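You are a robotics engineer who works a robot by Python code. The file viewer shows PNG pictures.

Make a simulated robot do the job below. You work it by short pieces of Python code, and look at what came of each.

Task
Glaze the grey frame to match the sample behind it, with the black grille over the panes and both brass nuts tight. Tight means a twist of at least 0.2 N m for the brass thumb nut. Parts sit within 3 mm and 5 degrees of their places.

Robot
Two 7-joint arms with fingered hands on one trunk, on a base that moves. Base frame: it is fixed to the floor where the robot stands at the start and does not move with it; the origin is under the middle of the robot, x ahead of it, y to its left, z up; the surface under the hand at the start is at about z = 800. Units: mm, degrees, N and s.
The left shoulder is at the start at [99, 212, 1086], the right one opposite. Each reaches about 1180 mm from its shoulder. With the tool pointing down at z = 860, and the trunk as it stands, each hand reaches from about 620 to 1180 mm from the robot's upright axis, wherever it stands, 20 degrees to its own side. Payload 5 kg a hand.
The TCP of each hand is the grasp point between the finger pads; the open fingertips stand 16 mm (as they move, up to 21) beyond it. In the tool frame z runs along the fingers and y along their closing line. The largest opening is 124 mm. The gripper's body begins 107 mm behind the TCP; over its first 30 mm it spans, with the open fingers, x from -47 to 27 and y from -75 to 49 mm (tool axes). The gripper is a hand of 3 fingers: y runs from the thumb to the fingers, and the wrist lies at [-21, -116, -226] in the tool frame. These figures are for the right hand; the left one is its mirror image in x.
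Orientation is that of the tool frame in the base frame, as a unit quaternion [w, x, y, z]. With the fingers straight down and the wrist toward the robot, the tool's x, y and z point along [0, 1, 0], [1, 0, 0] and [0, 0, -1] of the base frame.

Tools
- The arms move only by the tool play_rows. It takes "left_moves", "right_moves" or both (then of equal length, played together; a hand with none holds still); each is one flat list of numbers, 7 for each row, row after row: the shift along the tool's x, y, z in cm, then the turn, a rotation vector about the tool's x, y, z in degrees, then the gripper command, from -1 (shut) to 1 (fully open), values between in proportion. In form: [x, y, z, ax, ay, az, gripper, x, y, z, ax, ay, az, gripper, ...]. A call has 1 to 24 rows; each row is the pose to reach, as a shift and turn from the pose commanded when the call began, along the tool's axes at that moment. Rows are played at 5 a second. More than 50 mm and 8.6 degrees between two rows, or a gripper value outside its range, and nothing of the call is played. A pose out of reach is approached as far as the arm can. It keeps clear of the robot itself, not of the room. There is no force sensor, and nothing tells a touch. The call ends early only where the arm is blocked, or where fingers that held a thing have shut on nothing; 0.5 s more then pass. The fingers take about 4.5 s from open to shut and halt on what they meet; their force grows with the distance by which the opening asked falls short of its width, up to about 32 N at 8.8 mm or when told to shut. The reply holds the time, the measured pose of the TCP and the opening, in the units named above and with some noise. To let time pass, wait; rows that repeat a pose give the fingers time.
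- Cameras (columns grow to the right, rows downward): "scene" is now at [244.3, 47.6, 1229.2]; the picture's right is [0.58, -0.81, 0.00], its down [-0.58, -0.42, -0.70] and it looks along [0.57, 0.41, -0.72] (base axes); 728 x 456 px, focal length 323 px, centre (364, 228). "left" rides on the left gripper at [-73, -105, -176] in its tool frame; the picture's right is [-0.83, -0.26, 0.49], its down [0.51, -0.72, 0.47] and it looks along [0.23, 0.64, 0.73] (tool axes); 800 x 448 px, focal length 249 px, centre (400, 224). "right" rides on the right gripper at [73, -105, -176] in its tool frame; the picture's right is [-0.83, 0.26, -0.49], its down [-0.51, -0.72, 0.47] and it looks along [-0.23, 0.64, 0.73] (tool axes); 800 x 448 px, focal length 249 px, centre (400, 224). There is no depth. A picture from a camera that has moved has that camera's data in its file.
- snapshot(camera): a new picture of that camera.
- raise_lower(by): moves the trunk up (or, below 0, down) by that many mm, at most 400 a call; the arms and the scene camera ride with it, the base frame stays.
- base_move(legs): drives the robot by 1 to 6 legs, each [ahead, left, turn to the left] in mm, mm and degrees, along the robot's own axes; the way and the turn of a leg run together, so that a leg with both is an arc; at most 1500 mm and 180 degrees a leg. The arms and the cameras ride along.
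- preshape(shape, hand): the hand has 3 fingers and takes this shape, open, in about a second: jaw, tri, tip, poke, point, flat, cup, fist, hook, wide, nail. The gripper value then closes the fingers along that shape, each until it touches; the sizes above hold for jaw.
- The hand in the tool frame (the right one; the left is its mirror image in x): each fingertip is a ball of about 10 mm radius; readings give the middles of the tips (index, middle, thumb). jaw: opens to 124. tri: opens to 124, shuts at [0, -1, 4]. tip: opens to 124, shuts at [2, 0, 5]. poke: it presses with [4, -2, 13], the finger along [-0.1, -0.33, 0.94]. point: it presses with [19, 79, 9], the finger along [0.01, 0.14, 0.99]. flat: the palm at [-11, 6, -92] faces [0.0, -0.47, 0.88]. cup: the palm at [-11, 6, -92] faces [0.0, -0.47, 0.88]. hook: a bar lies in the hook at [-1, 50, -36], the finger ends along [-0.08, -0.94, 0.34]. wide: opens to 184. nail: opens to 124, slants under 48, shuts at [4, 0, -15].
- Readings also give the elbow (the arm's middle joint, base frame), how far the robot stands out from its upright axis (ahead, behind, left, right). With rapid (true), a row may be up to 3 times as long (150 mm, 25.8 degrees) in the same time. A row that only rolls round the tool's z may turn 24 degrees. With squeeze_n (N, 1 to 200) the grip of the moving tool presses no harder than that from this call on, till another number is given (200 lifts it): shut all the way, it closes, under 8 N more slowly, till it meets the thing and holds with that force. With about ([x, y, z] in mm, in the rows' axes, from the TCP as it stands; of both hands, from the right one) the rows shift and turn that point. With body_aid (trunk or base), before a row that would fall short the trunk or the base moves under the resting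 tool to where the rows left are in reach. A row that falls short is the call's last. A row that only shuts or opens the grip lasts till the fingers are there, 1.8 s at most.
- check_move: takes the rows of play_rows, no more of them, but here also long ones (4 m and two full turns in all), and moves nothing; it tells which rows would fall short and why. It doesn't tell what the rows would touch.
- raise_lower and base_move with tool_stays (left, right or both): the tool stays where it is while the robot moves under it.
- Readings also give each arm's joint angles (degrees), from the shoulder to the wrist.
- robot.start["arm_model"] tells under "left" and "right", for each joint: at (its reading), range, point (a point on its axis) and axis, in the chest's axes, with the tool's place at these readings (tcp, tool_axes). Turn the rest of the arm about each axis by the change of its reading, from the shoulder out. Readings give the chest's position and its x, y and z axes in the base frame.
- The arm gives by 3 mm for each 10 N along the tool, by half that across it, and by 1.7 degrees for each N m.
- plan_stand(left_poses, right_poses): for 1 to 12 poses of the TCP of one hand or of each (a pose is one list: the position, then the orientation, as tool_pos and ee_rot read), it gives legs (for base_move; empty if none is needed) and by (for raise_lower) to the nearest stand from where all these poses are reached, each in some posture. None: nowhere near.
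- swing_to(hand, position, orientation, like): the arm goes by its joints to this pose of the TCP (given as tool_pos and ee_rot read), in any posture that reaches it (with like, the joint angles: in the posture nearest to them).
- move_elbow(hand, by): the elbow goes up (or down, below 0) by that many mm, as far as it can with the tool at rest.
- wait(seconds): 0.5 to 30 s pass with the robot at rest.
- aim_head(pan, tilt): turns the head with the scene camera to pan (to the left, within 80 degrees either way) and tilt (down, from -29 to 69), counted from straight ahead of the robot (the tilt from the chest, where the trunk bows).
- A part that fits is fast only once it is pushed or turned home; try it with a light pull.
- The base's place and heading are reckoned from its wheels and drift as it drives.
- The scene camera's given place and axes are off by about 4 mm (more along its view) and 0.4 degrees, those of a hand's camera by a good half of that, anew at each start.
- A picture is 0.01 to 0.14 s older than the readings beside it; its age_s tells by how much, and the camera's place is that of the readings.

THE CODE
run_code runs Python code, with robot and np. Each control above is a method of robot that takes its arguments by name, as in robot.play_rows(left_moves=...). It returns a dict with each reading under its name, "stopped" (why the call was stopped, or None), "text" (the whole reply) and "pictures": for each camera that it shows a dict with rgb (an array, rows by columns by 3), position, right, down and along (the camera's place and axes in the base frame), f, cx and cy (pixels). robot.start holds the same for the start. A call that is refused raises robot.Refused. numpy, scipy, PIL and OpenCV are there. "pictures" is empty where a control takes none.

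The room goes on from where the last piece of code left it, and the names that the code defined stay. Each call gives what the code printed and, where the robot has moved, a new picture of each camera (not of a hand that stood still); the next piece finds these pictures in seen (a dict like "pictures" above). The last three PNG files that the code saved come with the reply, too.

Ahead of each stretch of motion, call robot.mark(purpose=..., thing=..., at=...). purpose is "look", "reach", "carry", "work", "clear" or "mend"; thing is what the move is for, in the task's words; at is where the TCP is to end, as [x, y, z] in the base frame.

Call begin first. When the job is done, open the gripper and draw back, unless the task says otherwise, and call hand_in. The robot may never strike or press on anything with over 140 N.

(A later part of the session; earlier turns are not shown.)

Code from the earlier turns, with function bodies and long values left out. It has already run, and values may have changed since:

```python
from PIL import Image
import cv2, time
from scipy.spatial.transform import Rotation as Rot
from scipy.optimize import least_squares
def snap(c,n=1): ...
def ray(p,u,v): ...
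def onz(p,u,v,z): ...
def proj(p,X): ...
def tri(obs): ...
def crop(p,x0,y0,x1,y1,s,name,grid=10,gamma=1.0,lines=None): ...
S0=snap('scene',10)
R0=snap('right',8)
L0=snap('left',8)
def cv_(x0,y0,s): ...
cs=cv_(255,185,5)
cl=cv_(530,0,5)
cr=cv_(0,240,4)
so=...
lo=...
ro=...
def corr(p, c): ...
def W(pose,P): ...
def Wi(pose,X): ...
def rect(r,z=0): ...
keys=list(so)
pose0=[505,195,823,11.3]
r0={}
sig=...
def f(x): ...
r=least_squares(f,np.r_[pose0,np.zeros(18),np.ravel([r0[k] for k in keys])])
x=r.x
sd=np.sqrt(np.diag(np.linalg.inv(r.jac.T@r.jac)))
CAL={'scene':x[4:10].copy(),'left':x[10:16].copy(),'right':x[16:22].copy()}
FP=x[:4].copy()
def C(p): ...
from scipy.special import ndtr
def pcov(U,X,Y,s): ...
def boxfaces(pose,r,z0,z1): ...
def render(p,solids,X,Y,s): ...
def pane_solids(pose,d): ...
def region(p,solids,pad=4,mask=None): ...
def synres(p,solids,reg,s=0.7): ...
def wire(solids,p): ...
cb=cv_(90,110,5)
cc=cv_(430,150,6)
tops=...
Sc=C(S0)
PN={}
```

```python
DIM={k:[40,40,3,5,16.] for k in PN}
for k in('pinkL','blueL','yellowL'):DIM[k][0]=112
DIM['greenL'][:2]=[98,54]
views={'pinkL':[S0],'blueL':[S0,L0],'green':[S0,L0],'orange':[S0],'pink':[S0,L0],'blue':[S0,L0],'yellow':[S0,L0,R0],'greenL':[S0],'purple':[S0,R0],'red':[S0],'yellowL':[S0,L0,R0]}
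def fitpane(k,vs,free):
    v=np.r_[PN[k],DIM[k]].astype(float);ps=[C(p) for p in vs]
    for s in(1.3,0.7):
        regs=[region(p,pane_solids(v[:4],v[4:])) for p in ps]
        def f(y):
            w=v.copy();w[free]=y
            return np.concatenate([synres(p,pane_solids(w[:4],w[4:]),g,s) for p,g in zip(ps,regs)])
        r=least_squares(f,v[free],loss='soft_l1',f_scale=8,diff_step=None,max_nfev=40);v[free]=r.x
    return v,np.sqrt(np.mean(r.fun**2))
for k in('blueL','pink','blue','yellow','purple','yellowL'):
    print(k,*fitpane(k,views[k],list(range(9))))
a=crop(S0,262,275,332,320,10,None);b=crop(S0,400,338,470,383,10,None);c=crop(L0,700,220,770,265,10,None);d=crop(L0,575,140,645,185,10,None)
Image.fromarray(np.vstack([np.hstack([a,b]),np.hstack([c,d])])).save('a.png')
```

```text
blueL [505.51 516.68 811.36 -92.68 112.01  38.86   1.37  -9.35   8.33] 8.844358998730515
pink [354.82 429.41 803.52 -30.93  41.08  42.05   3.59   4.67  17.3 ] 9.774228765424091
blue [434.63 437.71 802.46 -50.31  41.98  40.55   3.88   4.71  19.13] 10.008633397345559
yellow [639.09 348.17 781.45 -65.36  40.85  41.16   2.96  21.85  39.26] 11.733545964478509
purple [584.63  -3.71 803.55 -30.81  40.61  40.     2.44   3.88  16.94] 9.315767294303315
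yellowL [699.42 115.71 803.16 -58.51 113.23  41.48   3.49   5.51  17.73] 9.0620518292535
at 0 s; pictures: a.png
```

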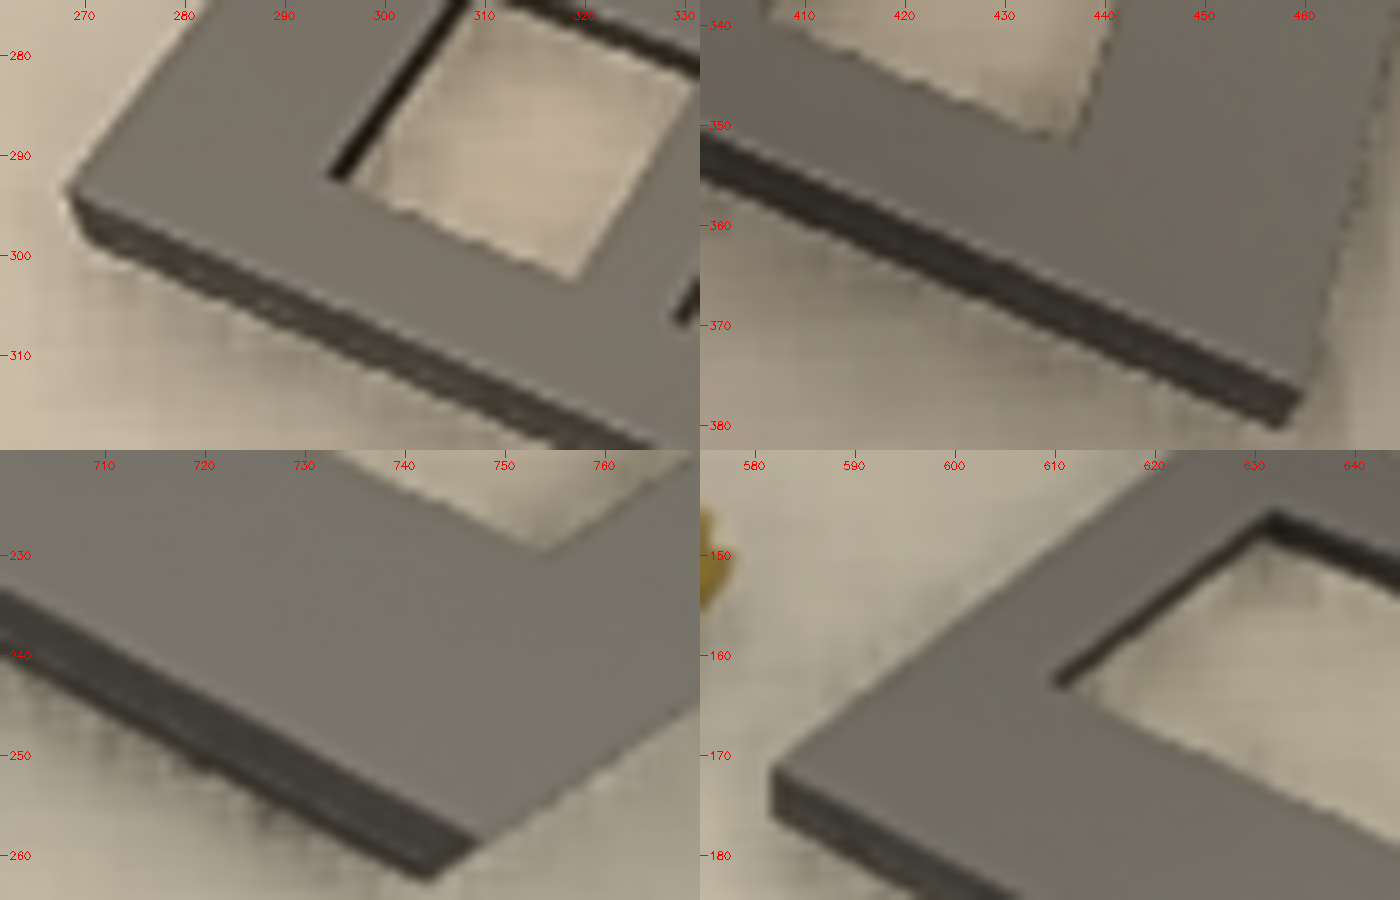

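```python
ZT=805.
for k,t in tops.items():
    P=np.array([onz(Sc,*u,ZT+16.5) for u in t]);PN[k][:2]=P.mean(0)[:2];PN[k][2]=ZT;DIM[k][2:]=[3,4.5,16.5]
    v,e=fitpane(k,views[k],[0,1,3]);PN[k]=v[:4];print(k,PN[k],round(e,1))
print('grille',[onz(Sc,*cb(*q),ZT+3) for q in[(828,50),(1300,170),(1077,419),(540,252)]])
print('holes',[onz(Sc,*cb(*q),ZT+3) for q in[(716,149),(1168,271)]])
print('nuts',onz(Sc,*cc(698,130),ZT+12),onz(Sc,*cc(657,720),ZT+12))
print('easel',onz(Sc,*cc(440,376),ZT),onz(Sc,*cb(1363,320),ZT),tri([(Sc,394,24),(C(R0),184,4)]))
print('table',[onz(Sc,u,v,ZT) for u,v in[(45,241),(261,100),(727,205),(477,455)]])
print('studs',tri([(Sc,*cs(286,286)),(C(L0),*cl(657,965))]),tri([(Sc,*cs(1068,568)),(C(R0),*cr(1131,815))]))
AM=robot.start['arm_model']
def fk(h,q,full=False):
    m=AM[h];R=np.eye(3);t=np.zeros(3);pts=[];axs=[]
    for a,p,d in zip(m['axis'],m['point'],np.radians(np.asarray(q)-m['at'])):
        a=np.array(a)/np.linalg.norm(a);p=np.array(p);pts.append(R@p+t);axs.append(R@a)
        K=np.array([[0,-a[2],a[1]],[a[2],0,-a[0]],[-a[1],a[0],0]]);Q=np.eye(3)+np.sin(d)*K+(1-np.cos(d))*K@K
        t=t+R@(p-Q@p);R=R@Q
    P=R@m['tcp']+t;T=R@np.array(m['tool_axes']).T
    return (P,T,np.array(pts),np.array(axs)) if full else (P,T)
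def Ry(psi):
    c,s=np.cos(np.radians(psi)),np.sin(np.radians(psi));return np.array([[-s,c,0],[c,s,0],[0,0,-1.]]).T
def quat(R): q=Rot.from_matrix(R).as_quat();return [q[3],q[0],q[1],q[2]]
def pz(x,y,z,psi): return [float(v) for v in [x,y,z]+quat(Ry(psi))]
Lp=[pz(304,601,825,-15),pz(355,429,825,-30),pz(443,671,825,-115),pz(639,348,825,-62),pz(425,265,830,11),pz(586,119,830,11),pz(517,282,830,-79),pz(494,100,830,-79),pz(690,600,830,100),pz(500,190,840,-79)]
Rp=[pz(865,-50,825,-9),pz(584,-3,825,60),pz(563,203,830,11),pz(448,151,830,11),pz(930,110,820,0),pz(530,69,835,100),pz(530,69,835,-30),pz(482,314,835,100),pz(482,314,835,0)]
print(robot.plan_stand(left_poses=Lp,right_poses=Rp))
```

```text
pinkL [440.1  670.62 805.   -26.38] 11.8
blueL [505.22 515.88 805.   -92.65] 9.8
green [303.35 600.13 805.   -13.81] 15.2
orange [333.24 523.11 805.    -5.04] 12.4
pink [354.43 428.88 805.   -31.28] 11.2
blue [434.43 437.63 805.   -50.4 ] 11.7
yellow [638.38 347.73 805.   -65.  ] 12.9
greenL [861.86 -51.53 805.   -98.64] 11.5
purple [584.4   -3.68 805.   -30.96] 10.4
red [772.51 -60.83 805.   -65.95] 13.0
yellowL [698.45 115.98 805.   -58.58] 10.1
grille [array([735.29, 749.46, 808.  ]), array([787.43, 472.54, 808.  ]), array([586.41, 432.83, 808.  ]), array([531.65, 710.63, 808.  ])]
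holes [array([635.45, 717.21, 808.  ]), array([686.12, 469.77, 808.  ])]
nuts [932.82  56.43 817.  ] [656.03  -2.41 817.  ]
easel [767.88  89.54 805.  ] [710.7  380.02 805.  ] (array([ 858.86,  411.67, 1054.96]), [array([-0.4, -0.4]), array([1.1, 1. ])])
table [array([228.65, 716.66, 805.  ]), array([828.93, 831.13, 805.  ]), array([1044.52, -261.73,  805.  ]), array([371.41, -16.83, 805.  ])]
studs (array([481.39, 315.95, 834.96]), [array([ 0.2, -0.3]), array([0.2, 0.4])]) (array([530.19,  67.04, 833.57]), [array([0.1, 0. ]), array([-0.1,  0. ])])
{'stopped': None, 'text': 'legs: [[0.0, 75.0, 0.0], [0.0, 0.0, 15.0]]\nby: 200.0', 'legs': [[0.0, 75.0, 0.0], [0.0, 0.0, 15.0]], 'by': 200.0, 'pictures': {}}
at 0 s; pictures: scene
```

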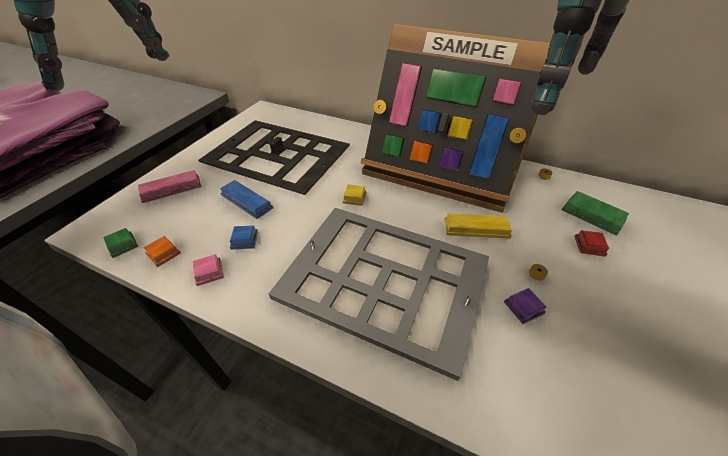

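```python
CH0=np.array(robot.start['chest position']);CA0=np.array(robot.start['chest axes']).T
def ik(h,P,T,q0,ch,ca,it=40):
    Pc=ca.T@(np.asarray(P)-ch);Tc=ca.T@T;rg=np.array(AM[h]['range']);q=np.array(q0,float)
    for i in range(it):
        p,t,pts,ax=fk(h,q,True)
        E=Tc@t.T;w=.5*np.array([E[2,1]-E[1,2],E[0,2]-E[2,0],E[1,0]-E[0,1]])
        e=np.r_[(Pc-p)/300,w];J=np.vstack([np.cross(ax,p-pts).T/300,ax.T])
        Ji=J.T@np.linalg.inv(J@J.T+1e-4*np.eye(6))
        g=np.exp(np.clip(-(q-rg[:,0])/10,-50,3))-np.exp(np.clip(-(rg[:,1]-q)/10,-50,3));g=g/(np.abs(g).max()+.02)
        dq=np.degrees(Ji@e)+(np.eye(7)-Ji@J)@g*(5 if i<it-4 else 0)
        q+=dq/max(1,np.abs(dq).max()/12)
    p,t,pts,ax=fk(h,q,True)
    return q,np.minimum(q-rg[:,0],rg[:,1]-q).min() if np.linalg.norm(p-Pc)<2 else -99,ca@pts[3]+ch
def stand(dx,dy,hd,up):
    R=Rot.from_euler('z',hd,degrees=True).as_matrix();return R@CH0+[dx,dy,up],R@CA0
def sweep(h,P,st,step=20):
    ch,ca=st;q0=[40,50,20,110,80,-80,10] if h=='left' else [40,50,-20,110,80,-80,10]
    q0=AM[h]['at']
    qs,m,el=ik(h,P,Ry(0),q0,ch,ca,80);out={0:m}
    for sg in(1,-1):
        q=qs
        for a in range(step,181,step):
            q,m,el=ik(h,P,Ry(sg*a),q,ch,ca,18);out[sg*a]=m
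            if m<-15:break
    return ' '.join('%3d'%out[a] if a in out and out[a]>=0 else '  .' for a in range(-180,181,step))
pts={'left':[(304,601,825),(355,429,825),(443,671,825),(639,348,825),(425,265,830),(586,119,830),(494,100,830),(660,590,830)],'right':[(865,-50,825),(584,-3,825),(448,151,830),(933,56,820),(530,69,835),(482,314,835)]}
for sd in[(0,0,0,200),(0,0,0,280),(-40,110,11,250),(-120,100,11,250)]:
    print(sd);print(' '*23,' '.join('%3d'%(a//10) for a in range(-180,181,20)))
    for h in pts:
        for P in pts[h]:print('%-5s %-17s'%(h,P),sweep(h,P,stand(*sd)))
```

```text
(0, 0, 0, 200)
                        -18 -16 -14 -12 -10  -8  -6  -4  -2   0   2   4   6   8  10  12  14  16  18
left  (304, 601, 825)    10  17  20  25  29  34  32  28  23  17  12   8   6   6   7   4   9   9  10
left  (355, 429, 825)    17  20  21  21  20  17  14   9   5   1   .   .   .   .   0   4   .   .   .
left  (443, 671, 825)     0  10  21  32  32  37  42  45  39  32  27  24  22  18   4   .   .   .   .
left  (639, 348, 825)    18  19  23  30  38  42  36  30  25  21  20  19   4   .   .   .   .   .   .
left  (425, 265, 830)    17  20  20  18  14  10   6   1   .   .   .   .   .   2   2   .   .   .   .
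left  (586, 119, 830)    27  31  36  37  32  26  20  16  13  12  11   .   .   .   .   .   .   .   .
left  (494, 100, 830)    30  30  28  24  19  14   9   5   2   2   3   .   .   2   .   .   .   .   .
left  (660, 590, 830)     1   9  11  15  23  33  45  56  48  42  38  36  28  14   3   .   .   .   .
right (865, -50, 825)     .   .   .   9  14  16  19  26  36  48  55  57  55  51  45  32  21   9   .
right (584, -3, 825)      .   .   .   .   .   .   7   8  14  16  16  18  22  27  33  39  44  35  30
right (448, 151, 830)     .   .   .   .   .   .   .   4  12  16  13  13  14  18  23  28  34  38  33
right (933, 56, 820)      .   .   .   .   .  12  21  28  33  38  40  41  39  33  16   .   .   .   .
right (530, 69, 835)      .   .   .   .   .   .   0  11  14  15  13  14  17  22  27  33  39  39  32
right (482, 314, 835)     .   .   .   .   .   .   1   3   8  13  18  24  28  30  30  27  23  18  13
(0, 0, 0, 280)
                        -18 -16 -14 -12 -10  -8  -6  -4  -2   0   2   4   6   8  10  12  14  16  18
left  (304, 601, 825)    10  21  30  33  36  40  38  34  29  24  19  15  13  13  15  11  10   9  10
left  (355, 429, 825)    19  25  28  28  26  24  20  16  12   8   5   4   3   5   8   6   2   .   .
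left  (443, 671, 825)     .  12  20  26  34  40  46  51  45  38  33  30  28  25  14   6   6  11  18
left  (639, 348, 825)    22  24  27  33  41  48  42  36  31  28  26  25  13   4   0   1   1   .   .
left  (425, 265, 830)    22  26  26  24  21  17  13   9   5   3   2   3   6   9   6   0   .   .   .
left  (586, 119, 830)    29  33  38  43  37  32  27  22  19  18  19  10   6   5   0   .   .   .   .
left  (494, 100, 830)    32  35  34  30  25  20  16  12  10   9  11  14  13   6   0   .   .   .   .
left  (660, 590, 830)     .  12  15  19  26  36  47  59  54  48  44  42  31  18   6   .   .   .   .
right (865, -50, 825)     .   .   .  10  12  15  20  28  40  51  54  54  52  48  42  31   .   .   .
right (584, -3, 825)      .   .   .   .   .   .   .   5  16  23  23  24  28  33  39  45  45  37  31
right (448, 151, 830)     .   .   .   .   .   .   .   4   8  16  20  19  21  24  29  34  40  37  32
right (933, 56, 820)      .   .   .   .   .   .  17  25  31  35  38  38  35  27   .   .   .   .   .
right (530, 69, 835)      .   .   .   .   .   .   2   4  11  21  20  21  24  28  33  39  44  40  33
right (482, 314, 835)     .   .   .   .   .   .   0   3   8  15  21  26  29  30  29  27  23  17  12
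(-40, 110, 11, 250)
                        -18 -16 -14 -12 -10  -8  -6  -4  -2   0   2   4   6   8  10  12  14  16  18
left  (304, 601, 825)    13  17  23  32  31  29  25  20  15  11   7   5   5   7  10   7   3   .   .
left  (355, 429, 825)    23  24  27  25  22  18  14  10   6   3   1   2   4   7   7   1   .   .   .
left  (443, 671, 825)    13  16  18  23  31  40  45  39  33  28  24  22  22  12   4   2   5   3   1
left  (639, 348, 825)    22  25  30  37  46  52  46  40  35  32  31  17   4   .   .   .   .   .   .
left  (425, 265, 830)    30  34  33  29  24  20  15  11   8   7   8  10  13   7   0   .   .   .   .
left  (586, 119, 830)     .   .   .   .   .   .   .   .   .   .   .   .   .   .   .   .   .   .   .
left  (494, 100, 830)    30  36  42  42  36  30  25  22  20  20   9   3   3   .   .   .   .   .   .
left  (660, 590, 830)     5  16  19  24  31  41  51  57  50  45  42  35  22  10   .   .   .   .   .
right (865, -50, 825)     .   .   3  10  12  15  22  32  44  55  58  63  68  55  41  29  18   .   .
right (584, -3, 825)      .   .   .   .   .   .   2  10  16  16  17  20  25  30  35  41  43  34  29
right (448, 151, 830)     .   .   .   .   .   .   .   .   3   8   7   8  10  14  19  24  29  33  35
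right (933, 56, 820)      .   .   .   .  17  19  25  34  45  58  61  60  53  40  10   .   .   .   .
right (530, 69, 835)      .   .   .   .   .   .   .   2  13  11  11  13  17  22  27  32  37  39  32
right (482, 314, 835)     .   .   .   .   .   .   .  10  14  21  22  22  23  27  32  38  44  43  35
(-120, 100, 11, 250)
                        -18 -16 -14 -12 -10  -8  -6  -4  -2   0   2   4   6   8  10  12  14  16  18
left  (304, 601, 825)    15  17  21  27  36  37  32  27  22  17  14  12  12  14  11   8   3   .   .
left  (355, 429, 825)    25  26  29  34  32  28  23  18  13  10   9   9  12  11   6   1   .   .   .
left  (443, 671, 825)     8  17  18  22  29  38  48  48  42  36  33  31  25  11   0   .   .   .   .
left  (639, 348, 825)     .   .   .   .   .   .   .   .   3   2   .   .   .   .   .   .   .   .   .
left  (425, 265, 830)    28  32  37  41  35  30  25  20  17  15  16   7   2   3   0   .   .   .   .
left  (586, 119, 830)     .   .   .   .   .   .   .   .   .   .   .   .   .   .   .   .   .   .   .
left  (494, 100, 830)     .   .   .   .   .   .   .   .   .   .   .   .   .   .   .   .   .   .   .
left  (660, 590, 830)     .   .   .   .   .   .   .   .   .  13  12   9   5   2   .   .   .   .   .
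right (865, -50, 825)     .   .   .   .  17  21  27  37  49  62  66  60  49  34   .   .   .   .   .
right (584, -3, 825)      .   .   .   .   .   4   8  16  26  25  27  30  35  41  48  48  38  30  26
right (448, 151, 830)     .   .   .   .   .   .   2   4  11  16  15  16  20  24  30  35  40  41  34
right (933, 56, 820)      .   .   .   .   .   .  19  39  45  49  47  37  11   .   .   .   .   .   .
right (530, 69, 835)      .   .   .   .   .   2   4   9  20  20  20  23  27  33  39  44  43  35  29
right (482, 314, 835)     .   .   .   .   .   .   6  14  18  26  31  31  33  37  43  50  45  39  31
at 0 s; pictures: none, as the robot has not moved
```

```python
POCK={'pinkL':[29,87,114,42],'greenL':[58,0,56,100],'pink':[65,-87,42,42],'blue':[-7,29,42,42],'yellow':[-7,-29,42,42],'blueL':[-29,-87,114,42],'green':[-65,87,42,42],'orange':[-65,29,42,42],'purple':[-65,-29,42,42]}
def chain(h,st,seq,verbose=False):
    ch,ca=st;q=np.array(AM[h]['at']);P,T=fk(h,q);P=ca@P+ch;T=ca@T;cur=np.r_[P,np.degrees(np.arctan2(T[1,1],T[0,1]))];out=[]
    for t in seq:
        t=np.array(t,float);n=int(max(np.linalg.norm(t[:3]-cur[:3])/120,abs(t[3]-cur[3])/25))+1
        for i in range(1,n+1):
            w=cur+(t-cur)*i/n;q,m,el=ik(h,w[:3],Ry(w[3]),q,ch,ca,12 if i<n else 25)
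        cur=t;out.append(int(m))
        if verbose:print(t,q.round(0),int(m),el.round(0))
    return out
Ls=[(304,601,828,-104),(425,265,834,-79),(355,429,828,-121),(586,119,834,-79),(505,516,828,-3),(494,100,834,-79),(440,671,828,-116),(660,590,835,11),(660,590,835,101),(500,190,845,-79)]
Rs=[(862,-51,828,-9),(563,203,834,11),(584,-3,828,59),(448,151,834,101),(933,56,825,60),(530,67,845,170),(530,67,845,20),(481,316,845,170),(481,316,845,20)]
for sd in[(0,0,0,200),(0,0,0,260),(0,0,15,200),(0,0,15,260),(0,75,15,200),(0,0,25,240),(-60,0,20,200)]:
    print(sd,chain('left',stand(*sd),Ls),chain('right',stand(*sd),Rs))
chain('left',stand(0,0,0,260),Ls,True);chain('right',stand(0,0,0,260),Rs,True)
print(robot.plan_stand(left_poses=[pz(*t) for t in Ls],right_poses=[pz(*t) for t in Rs])['text'])
```

```text
(0, 0, 0, 200) [28, 10, 21, 7, 20, -1, 30, 39, 27, 12] [45, 28, 21, 23, 39, 35, 13, 16, 19]
(0, 0, 0, 260) [34, 15, 26, 30, 24, 18, 31, 44, 9, 19] [48, 28, 26, 27, 36, 36, 17, 15, 21]
(0, 0, 15, 200) [38, 15, 26, -3, 23, -11, 24, 7, 9, -7] [44, 21, 14, 15, 62, 35, 5, 34, 15]
(0, 0, 15, 260) [34, 11, 25, -7, 10, -16, 18, -2, -50, -12] [48, 25, 19, 19, 59, 39, 10, 33, 17]
(0, 75, 15, 200) [29, -4, 20, -10, 17, -16, 22, 5, 6, -11] [42, 14, 13, 10, 66, 30, 1, 41, 14]
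(0, 0, 25, 240) [26, 5, 17, -13, 21, -25, 11, -5, -4, -19] [41, 19, 13, 13, 65, 32, 4, 43, 13]
(-60, 0, 20, 200) [30, 11, 20, -10, 25, -25, 13, -8, -13, -19] [48, 24, 19, 19, 59, 35, 9, 38, 21]
[ 304.  601.  828. -104.] [ -27.   65.   38.  103.  108.  -81. -117.] 34 [ -47.  656. 1238.]
[425. 265. 834. -79.] [ 22.  70. -19. 129.  80. -51. -48.] 15 [  91.  656. 1164.]
[ 355.  429.  828. -121.] [   8.   91.  -14.  118.  112.  -59. -111.] 26 [ 130.  690. 1327.]
[586. 119. 834. -79.] [ 58.  45. -40. 114.  69. -67. -37.] 30 [ 256.  531. 1023.]
[505. 516. 828.  -3.] [-14.  68.  21. 119.  44. -37.  28.] 24 [  -7.  660. 1210.]
[494. 100. 834. -79.] [ 53.  50. -45. 126.  63. -62. -27.] 18 [ 218.  564. 1042.]
[ 440.  671.  828. -116.] [  42.   84.  -35.   81.  119.  -83. -133.] 31 [ 136.  685. 1277.]
[660. 590. 835.  11.] [ 40.  77. -27. 100.  46. -39.  44.] 44 [ 139.  674. 1224.]
[660. 590. 835. 101.] [  61.   58.  -36.   94.   29. -105.  120.] 9 [ 242.  606. 1111.]
[500. 190. 845. -79.] [ 76.  69. -72. 124.  78. -43. -33.] 19 [ 240.  645. 1194.]
[862. -51. 828.  -9.] [103.  28. -91.  86.  32. -67.  81.] 48 [ 502. -406. 1169.]
[563. 203. 834.  11.] [ 100.   11. -102.  110.   22.  -86.   96.] 28 [ 523. -273. 1126.]
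[584.  -3. 828.  59.] [ 107.   43. -107.  118.   41.  -38.   35.] 26 [ 446. -516. 1211.]
[448. 151. 834. 101.] [ 104.   26. -105.  116.   64.  -42.   -7.] 27 [ 508. -389. 1165.]
[933.  56. 825.  60.] [102.  14. -81.  51.  88. -45. -32.] 36 [ 534. -291. 1156.]
[530.  67. 845. 170.] [ 108.   20. -101.   95.  109.  -78. -100.] 36 [ 538. -342. 1197.]
[530.  67. 845.  20.] [ 77.  31. -81. 126.  12. -84.  67.] 17 [ 385. -431. 1027.]
[481. 316. 845. 170.] [102.  -8. -96.  74. 105. -81. -91.] 15 [ 526. -113. 1148.]
[481. 316. 845.  20.] [ 82.   0. -90. 106.  10. -94.  77.] 21 [ 443. -178. 1011.]
legs: []
by: 0.0
at 0 s; pictures: scene
```

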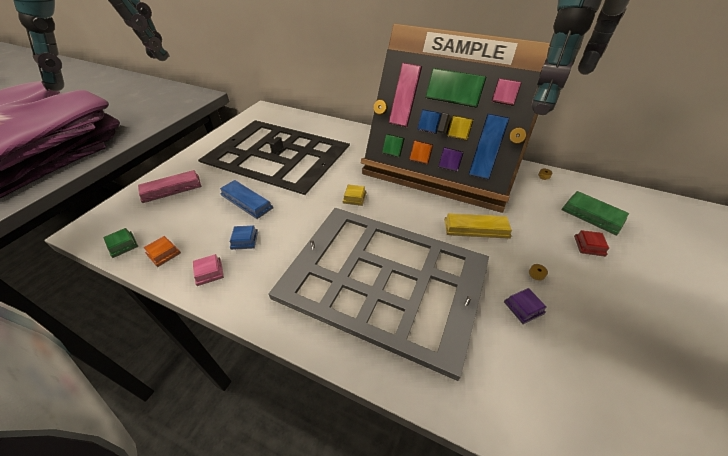

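```python
def rd(r,keys=None):
    global LAST
    LAST=r
    print('stopped:',r['stopped'])
    for k,v in r.items():
        if k not in('pictures','text','stopped') and (keys is None or any(k.startswith(s) for s in keys)):print(k,v)
robot.mark(purpose='reach',thing='panes',at=[432,624,1058])
r=robot.raise_lower(by=210,tool_stays='both');rd(r)
```

```text
stopped: None
time_s 3.8
left_tool_pos [432.8, 624.2, 1057.4]
left_ee_rot [-0.001, 0.707, 0.707, -0.001]
left_grip_width 123.4
left_shape jaw
left_fingertips [[-9.1, 70.0, 3.7], [16.0, 70.6, 4.4], [0.1, -72.2, 2.5]]
left_joint angles [2.9, 47.6, 54.2, 122.6, 66.4, -94.5, -3.6]
left_elbow [-21.3, 584.3, 1002.5]
right_tool_pos [670.8, 81.6, 1085.2]
right_ee_rot [-0.001, 0.707, 0.707, -0.001]
right_grip_width 123.6
right_shape jaw
right_fingertips [[9.3, 70.3, 4.1], [-16.1, 72.1, 5.2], [-0.4, -72.4, 2.2]]
right_joint angles [101.0, 23.3, -76.2, 112.8, 47.1, -98.6, 80.6]
right_elbow [504.1, -370.2, 1218.2]
trunk travel left (down, up) [-485.0, 79.0]
robot x, y, heading [-0.4, 2.0, 0.2]
stands out [768.0, 260.0, 713.0, 447.0]
chest position [38.4, 0.3, 1303.0]
chest axes [[0.9287, 0.0, -0.3709], [0.0, 1.0, -0.0001], [0.3709, 0.0001, 0.9287]]
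head pan, tilt [35.6, 45.7]
at 4 s; pictures: scene
```

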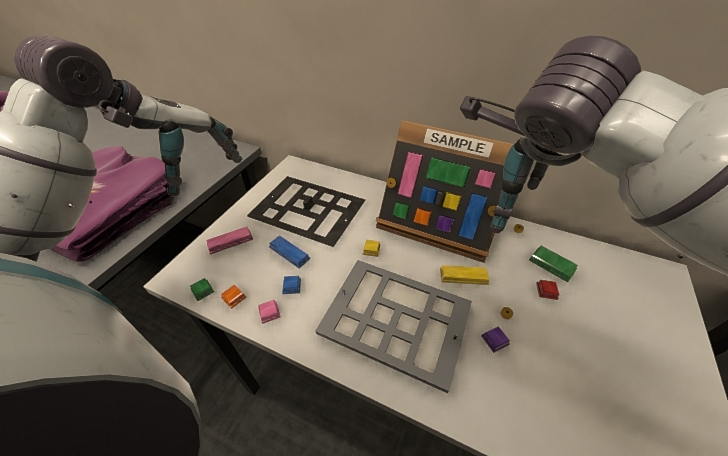

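```python
from scipy.ndimage import map_coordinates, gaussian_filter1d
_snap=snap
def snap(c,n=4):
    p=_snap(c,n);p['cam']=c;return p
for i in range(3):
    q=robot.snapshot(camera='left');p=q['pictures']['left'];print(list(q.keys()),p['position'],p['along']*100)
S1=snap('scene',10);L1=snap('left',6);R1=snap('right',6)
# global geometry vector
GN=['fx','fy','fz','fa','oa','ob','pg','dep','thk','gx','gy','ga','goa','gob','gg','gt','sc']
G=dict(fx=FP[0],fy=FP[1],fz=817.,fa=FP[3],oa=206.,ob=284.,pg=0.,dep=6.,thk=12.,gx=660.2,gy=591.4,ga=191.,goa=206.,gob=284.,gg=-4.,gt=3.,sc=1.)
def plates(G):
    return {'F':([G['fx'],G['fy'],G['fz'],G['fa']],[0,0,G['oa'],G['ob']],G['thk'],G['pg'],G['dep']),
            'G':([G['gx'],G['gy'],G['fz']-G['thk']+G['gt'],G['ga']],[0,0,G['goa'],G['gob']],G['gt'],G['gg'],G['gt'])}
RK=['out']+list(POCK)
def edges(G):
    # array [plate,rect,level,corner,3]
    E=np.zeros((2,10,2,4,3))
    for i,(pose,o,t,g,d) in enumerate(plates(G).values()):
        L=[[rect(o,0),rect(o,-t)]]+[[rect(np.array(r)*G['sc']+[0,0,g,g],z) for z in(0,-d)] for r in POCK.values()]
        E[i]=W(pose,np.array(L))
    return E
def scan(img,U,n,k):
    t=np.arange(-k-2,k+2.01,.25);XY=U[:,None,:]+t[None,:,None]*n
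    return t,np.stack([map_coordinates(img[...,c],[XY[...,1],XY[...,0]],order=1) for c in range(3)],-1)
def measure(p,G,k=2.5,use=(0,1),skip=(),q=None):
    q=q or C(p);E=edges(G);H,Wd=p['rgb'].shape[:2];out=[]
    for i in use:
      for j in range(10):
        if (i,RK[j]) in skip: continue
        cen=E[i,j,0].mean(0)
        for e in range(4):
            A,B=E[i,j,0,e],E[i,j,0,(e+1)%4];mid=(A+B)/2;nw=(mid-cen)*(1 if j==0 else -1);nw/=np.linalg.norm(nw)
            vis=(q['position']-mid)@nw>0
            for lev in((0,1) if vis else (0,)):
                A,B=E[i,j,lev,e],E[i,j,lev,(e+1)%4]
                if min((A-q['position'])@q['along'],(B-q['position'])@q['along'])<40:continue
                a,b=proj(q,[A,B]);l=np.linalg.norm(b-a)
                if l<9:continue
                d=(b-a)/l;n=np.array([-d[1],d[0]]);m=(A+B)/2
                sg=np.sign((proj(q,m+nw)-proj(q,m))@n)
                wall=abs((proj(q,(E[i,j,1,e]+E[i,j,1,(e+1)%4])/2)-proj(q,mid))@n)
                if vis and lev==0:
                    if i==1 or wall<2.8:continue
                    sg=-sg
                if vis and lev==1 and i==0 and wall<2.2:continue
                U=a+np.linspace(3.5,l-3.5,int(min(40,max(2,(l-7)/2))))[:,None]*d
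                U=U[(U[:,0]>6)&(U[:,0]<Wd-7)&(U[:,1]>6)&(U[:,1]<H-7)]
                if 'mask' in p and len(U):U=U[p['mask'][U[:,1].astype(int),U[:,0].astype(int)]==0]
                if not len(U):continue
                t,I=scan(p['rgb'],U,n*sg,k);g=gaussian_filter1d(I.mean(-1),2.5,axis=1,order=1)*4
                for u,gi,Ii in zip(U,g,I):
                    ix=8+np.argmax(gi[8:-8])
                    if gi[ix]<9 or gi[ix]<gi[ix-1] or gi[ix]<gi[ix+1]:continue
                    lo_,hi_=Ii[ix-7],Ii[ix+7]
                    if np.ptp(lo_)>12+.2*lo_.mean() or np.ptp(hi_)>12+.25*hi_.mean() or lo_[0]<lo_[2]-4 or hi_.mean()<75:continue
                    tt=t[ix]+.25*.5*(gi[ix-1]-gi[ix+1])/(gi[ix-1]-2*gi[ix]+gi[ix+1])
                    out.append([i,j,lev,e,sg,*(u+tt*n*sg)])
    return np.array(out)
def eres(q,E,M,bias=0):
    I=M[:,:4].astype(int);a=proj(q,E[I[:,0],I[:,1],I[:,2],I[:,3]]);b=proj(q,E[I[:,0],I[:,1],I[:,2],(I[:,3]+1)%4])
    d=(b-a)/np.linalg.norm(b-a,axis=1)[:,None];n=np.stack([-d[:,1],d[:,0]],1)*M[:,4:5]
    return ((M[:,5:7]-a)*n).sum(1)-bias
CAMS=['scene','left','right'];BIAS=dict(scene=0.,left=0.,right=0.)
def C(p,own=True): return corr(p,CAL[p['cam']]+(p.get('d',0) if own else 0))
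def BA(pics,free,verbose=True,ps=np.array([.3,.3,.3,.05,.05,.05]),pri={}):
    nf=len(free)
    x0=np.r_[[G[k] for k in free],np.ravel([CAL[c] for c in CAMS]),[BIAS[c] for c in CAMS],np.ravel([p.get('d',np.zeros(6)) for p in pics])]
    def f(x):
        g=dict(G);g.update(zip(free,x));E=edges(g);cal=x[nf:nf+18].reshape(3,6);b=x[nf+18:nf+21];D=x[nf+21:].reshape(-1,6);res=[]
        for p,d in zip(pics,D):
            ci=CAMS.index(p['cam']);e=eres(corr(p,cal[ci]+d),E,p['M'],b[ci])
            res+=[np.sign(e)*np.sqrt(np.log1p((e/.35)**2))*.35/.5,d/ps]
        return np.concatenate(res+[cal[i]/sig[c] for i,c in enumerate(CAMS)]+[b/.2]+[[(g[k]-m)/s for k,(m,s) in pri.items()]])
    r=least_squares(f,x0,x_scale='jac',max_nfev=25);x=r.x;sd=np.sqrt(np.diag(np.linalg.pinv(r.jac.T@r.jac)))
    G.update(zip(free,x))
    for i,c in enumerate(CAMS):CAL[c]=x[nf+6*i:nf+6*i+6].copy();BIAS[c]=x[nf+18+i]
    for p,d in zip(pics,x[nf+21:].reshape(-1,6)):p['d']=d.copy()
    if verbose:
        print(' '.join('%s=%.3f(%.2f)'%(k,G[k],s) for k,s in zip(free,sd)))
        for i,c in enumerate(CAMS):print(c,CAL[c],sd[nf+6*i:nf+6*i+6],round(BIAS[c],2))
        for p in pics:print(p['cam'],len(p['M']),np.median(abs(eres(C(p),edges(G),p['M'],BIAS[p['cam']]))).round(2),p['d'])
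PICS=[S0,L0,R0,S1,L1,R1]
for k in(3,2,1.5):
    for p in PICS:p['M']=measure(p,G,k)
    BA(PICS,GN,k==1.5)
def showM(p,name,s=2):
    a=crop(p,0,0,p['rgb'].shape[1],p['rgb'].shape[0],s,None,50);e=eres(C(p),edges(G),p['M'],BIAS[p['cam']])
    for m,ei in zip(p['M'],e):cv2.circle(a,tuple(np.round((m[5:7]+.5)*s-.5).astype(int).tolist()),1,(0,255,0) if abs(ei)<.4 else (255,0,0),-1)
    Image.fromarray(a).save(name)
showM(S1,'a.png');showM(L1,'b.png');showM(R1,'c.png')
```

```text
['stopped', 'text', 'taken', 'pictures'] [ 326.9  550.  1233.5] [ 64.07  23.09 -73.23]
['stopped', 'text', 'taken', 'pictures'] [ 326.9  550.  1233.5] [ 64.07  23.09 -73.23]
['stopped', 'text', 'taken', 'pictures'] [ 326.9  550.  1233.5] [ 64.07  23.09 -73.23]
fx=506.338(1.43) fy=192.620(1.25) fz=820.584(1.88) fa=10.918(0.12) oa=207.926(0.58) ob=283.499(0.77) pg=-0.065(0.05) dep=8.140(0.13) thk=15.724(0.20) gx=662.892(1.72) gy=595.819(1.44) ga=191.127(0.12) goa=208.350(0.64) gob=284.162(0.80) gg=-4.576(0.19) gt=4.250(0.24) sc=0.999(0.00)
scene [1.89 2.1  1.23 0.02 0.14 0.02] [1.46 1.35 1.74 0.05 0.09 0.09] -0.13
left [-2.53 -0.85 -0.97 -0.17 -0.17 -0.18] [1.28 1.28 1.67 0.07 0.07 0.09] -0.22
right [-0.24  1.82  1.2  -0.08 -0.24  0.34] [1.3  1.23 1.68 0.09 0.11 0.1 ] 0.02
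scene 846 0.11 [-0.02 -0.12  0.03  0.01 -0.   -0.  ]
left 1036 0.09 [ 0.01  0.03 -0.42 -0.02  0.02  0.02]
right 373 0.13 [ 0.08 -0.05  0.32  0.03  0.05  0.  ]
scene 558 0.1 [ 0.04  0.14 -0.03 -0.01  0.    0.01]
left 1047 0.09 [-0.09 -0.05  0.41  0.01 -0.03 -0.03]
right 370 0.11 [-0.09  0.11 -0.3  -0.03 -0.07  0.02]
at 4 s; pictures: a.png, b.png, c.png
```

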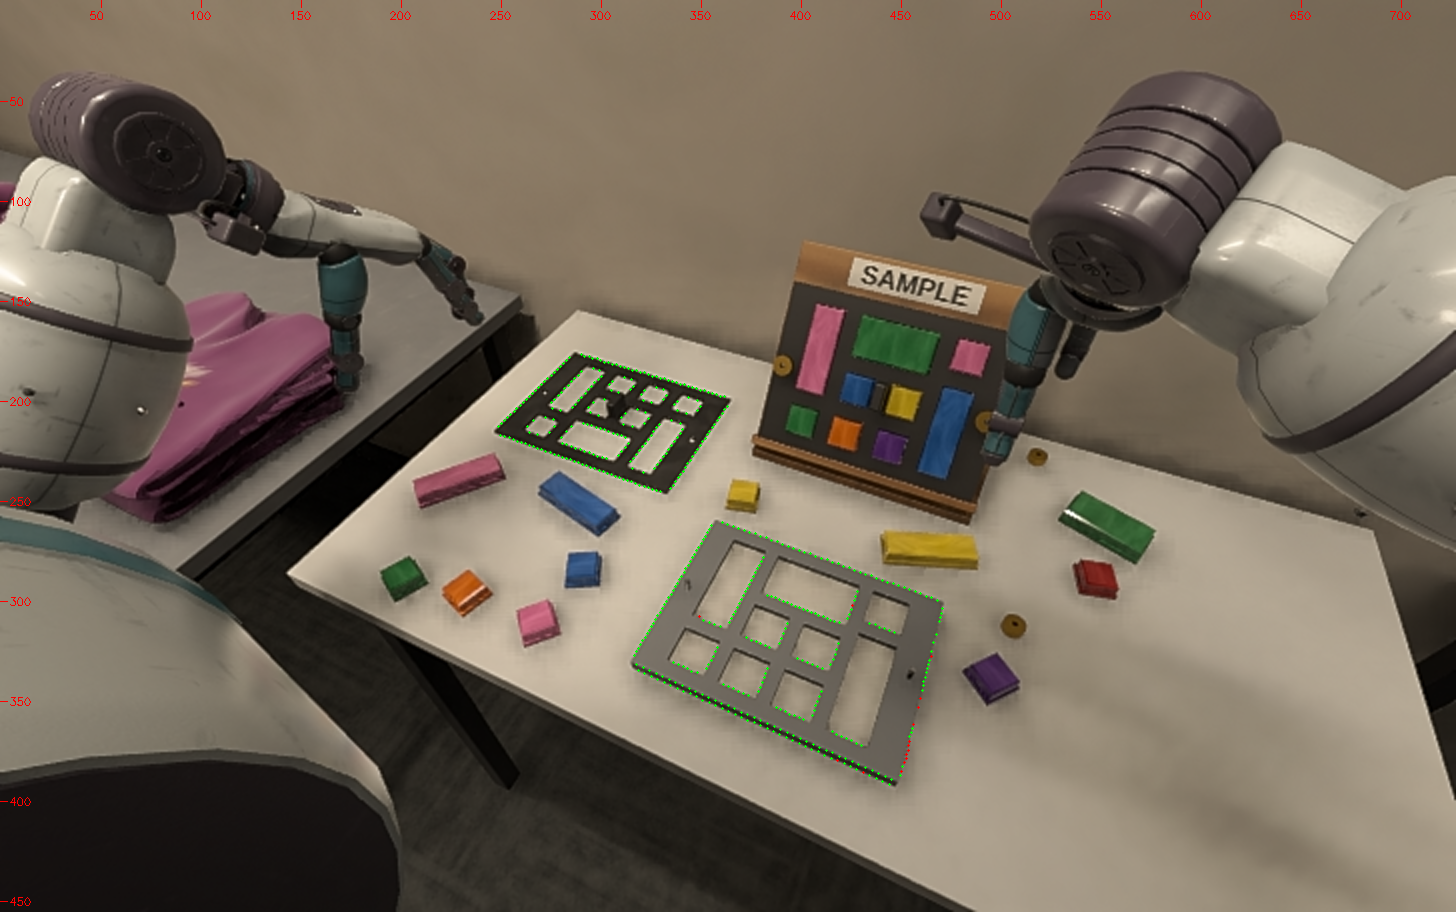

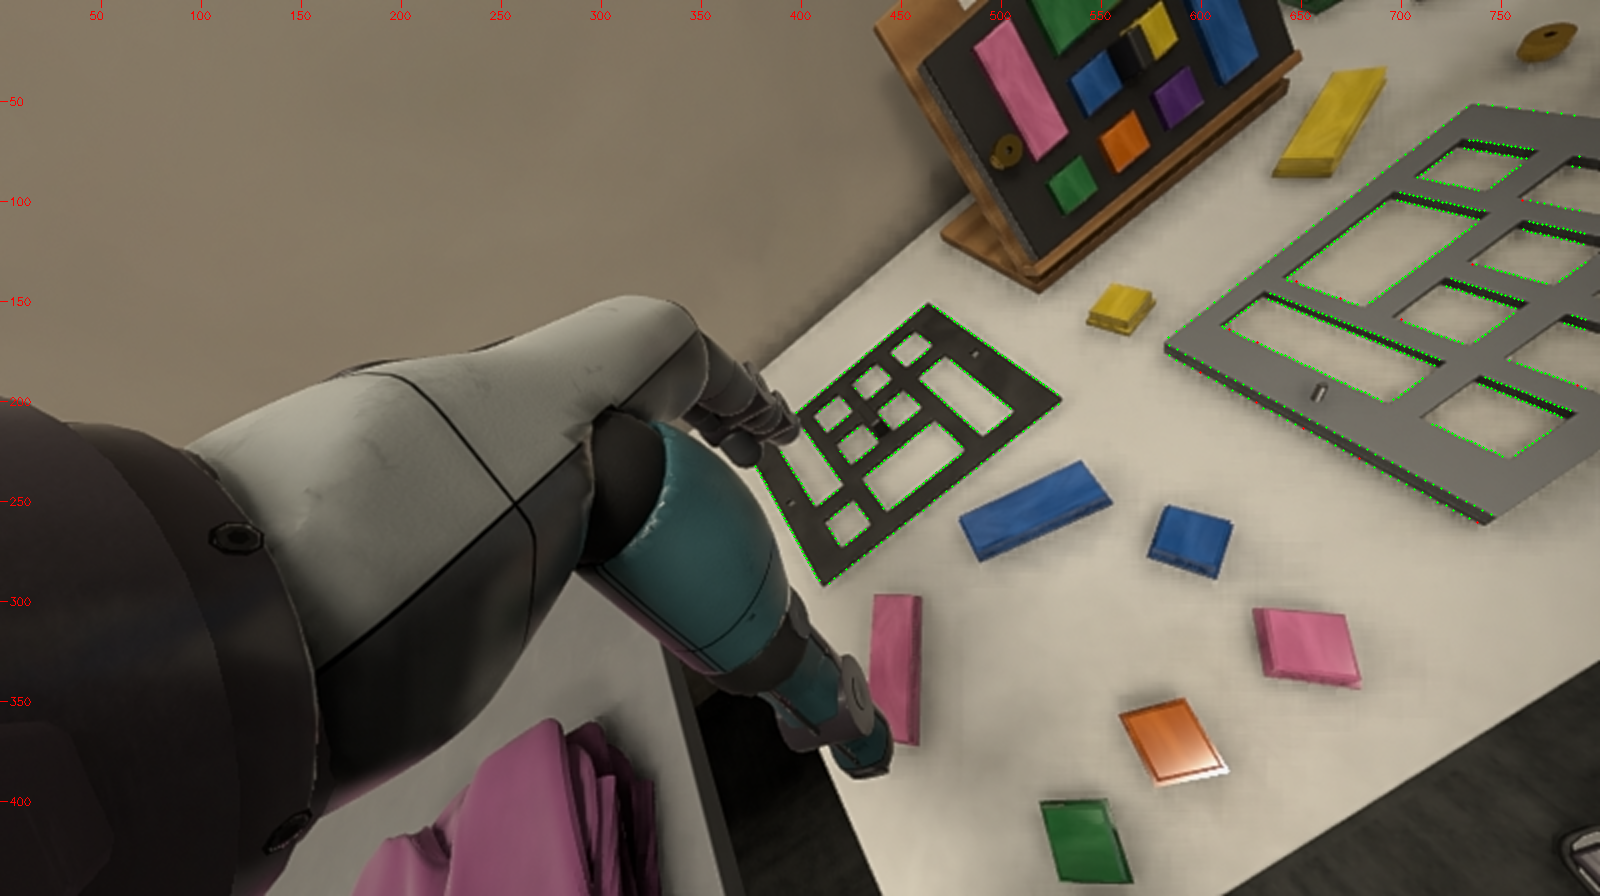

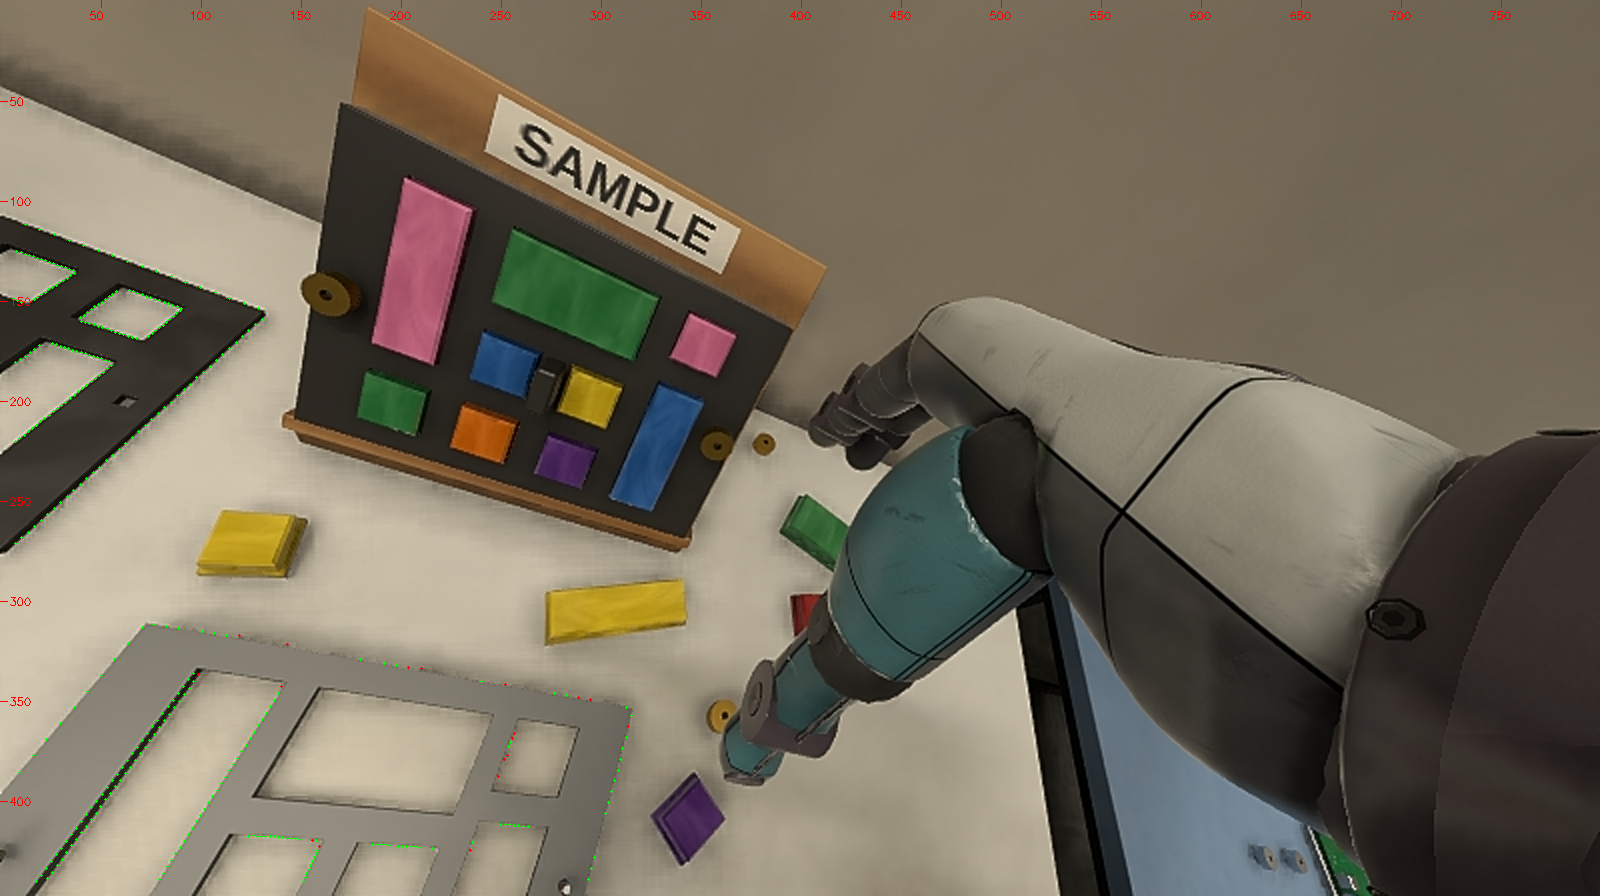

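```python
views={'pinkL':[S0,S1],'blueL':[S0,S1,L1],'green':[S0,S1,L1],'orange':[S0,S1],'pink':[S0,S1,L1],'blue':[S0,S1,L1],'yellow':[S0,S1,L1,R1],'greenL':[S0,S1],'purple':[S0,S1,R1],'red':[S0,S1],'yellowL':[S0,S1,L1,R1]}
NOM={k:np.array([42.,42]) for k in PN}
for k in('pinkL','blueL','yellowL'):NOM[k][0]=114
NOM['greenL']=np.array([100.,56])
PD=np.array([804.5,2.5,3,5,17.]) # table z, gap, margin, flange h, h
def psol(k,xya,PD): return pane_solids([xya[0],xya[1],PD[0],xya[2]],np.r_[NOM[k]-PD[1],PD[2:]])
def fitall(ks,PD,free=True,s=.6):
    x0=np.r_[PD,np.ravel([PN[k][[0,1,3]] for k in ks])]
    cs_={k:[C(p) for p in views[k]] for k in ks}
    regs={k:[region(p,psol(k,PN[k][[0,1,3]],PD),3,p.get('mask')) for p in cs_[k]] for k in ks}
    def f(x):
        if not free:x=np.r_[PD,x]
        return np.concatenate([synres(p,psol(k,v,x[:5]),g,s) for k,v in zip(ks,x[5:].reshape(-1,3)) for p,g in zip(cs_[k],regs[k])])
    r=least_squares(f,x0 if free else x0[5:],loss='soft_l1',f_scale=6,max_nfev=30);x=r.x if free else np.r_[PD,r.x]
    for k,v in zip(ks,x[5:].reshape(-1,3)):PN[k]=np.array([v[0],v[1],x[0],v[2]]);print(k,PN[k])
    return x[:5]
for k in PN:fitall([k],PD,False,.9)
PD=fitall(['pink','blue','yellow','purple','yellowL','blueL'],PD);print(PD)
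def zoomon(p,X,half,s,lines=None,gamma=1,grid=10):
    q=C(p) if 'cam' in p and p['cx']==int(p['cx']) else p
    u,v=np.round(proj(q,X)).astype(int);H,Wd=p['rgb'].shape[:2];x0=int(np.clip(u-half,0,Wd-2*half));y0=int(np.clip(v-half,0,H-2*half))
    return crop(q,x0,y0,x0+2*half,y0+2*half,s,None,grid,gamma,lines)
rows=[]
for ln in(0,1):
    rows.append(np.hstack([zoomon(p,PN[k][:3]+[0,0,8],hf,s,wire(psol(k,PN[k][[0,1,3]],PD),C(p)) if ln else None) for k,p,hf,s in[('pink',S0,20,12),('yellow',L1,20,12),('yellow',R1,30,8)]]))
Image.fromarray(np.vstack(rows)).save('a.png')
```

```text
pinkL [442.49 674.92 804.5  -26.08]
blueL [506.67 516.71 804.5  -92.62]
green [304.04 600.66 804.5  -13.93]
orange [334.54 525.3  804.5   -4.96]
pink [355.42 429.64 804.5  -31.35]
blue [435.24 438.17 804.5  -50.32]
yellow [639.71 348.95 804.5  -65.23]
greenL [864.85 -50.3  804.5  -98.74]
purple [585.59  -2.33 804.5  -30.93]
red [775.09 -59.6  804.5  -66.09]
yellowL [700.06 116.83 804.5  -58.61]
pink [355.37 429.73 804.34 -31.1 ]
blue [435.13 438.27 804.34 -50.38]
yellow [639.62 348.91 804.34 -65.29]
purple [584.99  -1.87 804.34 -30.6 ]
yellowL [699.73 116.98 804.34 -58.58]
blueL [506.1  516.69 804.34 -92.62]
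[804.34   1.8    2.87   5.56  18.24]
at 4 s; pictures: a.png
```

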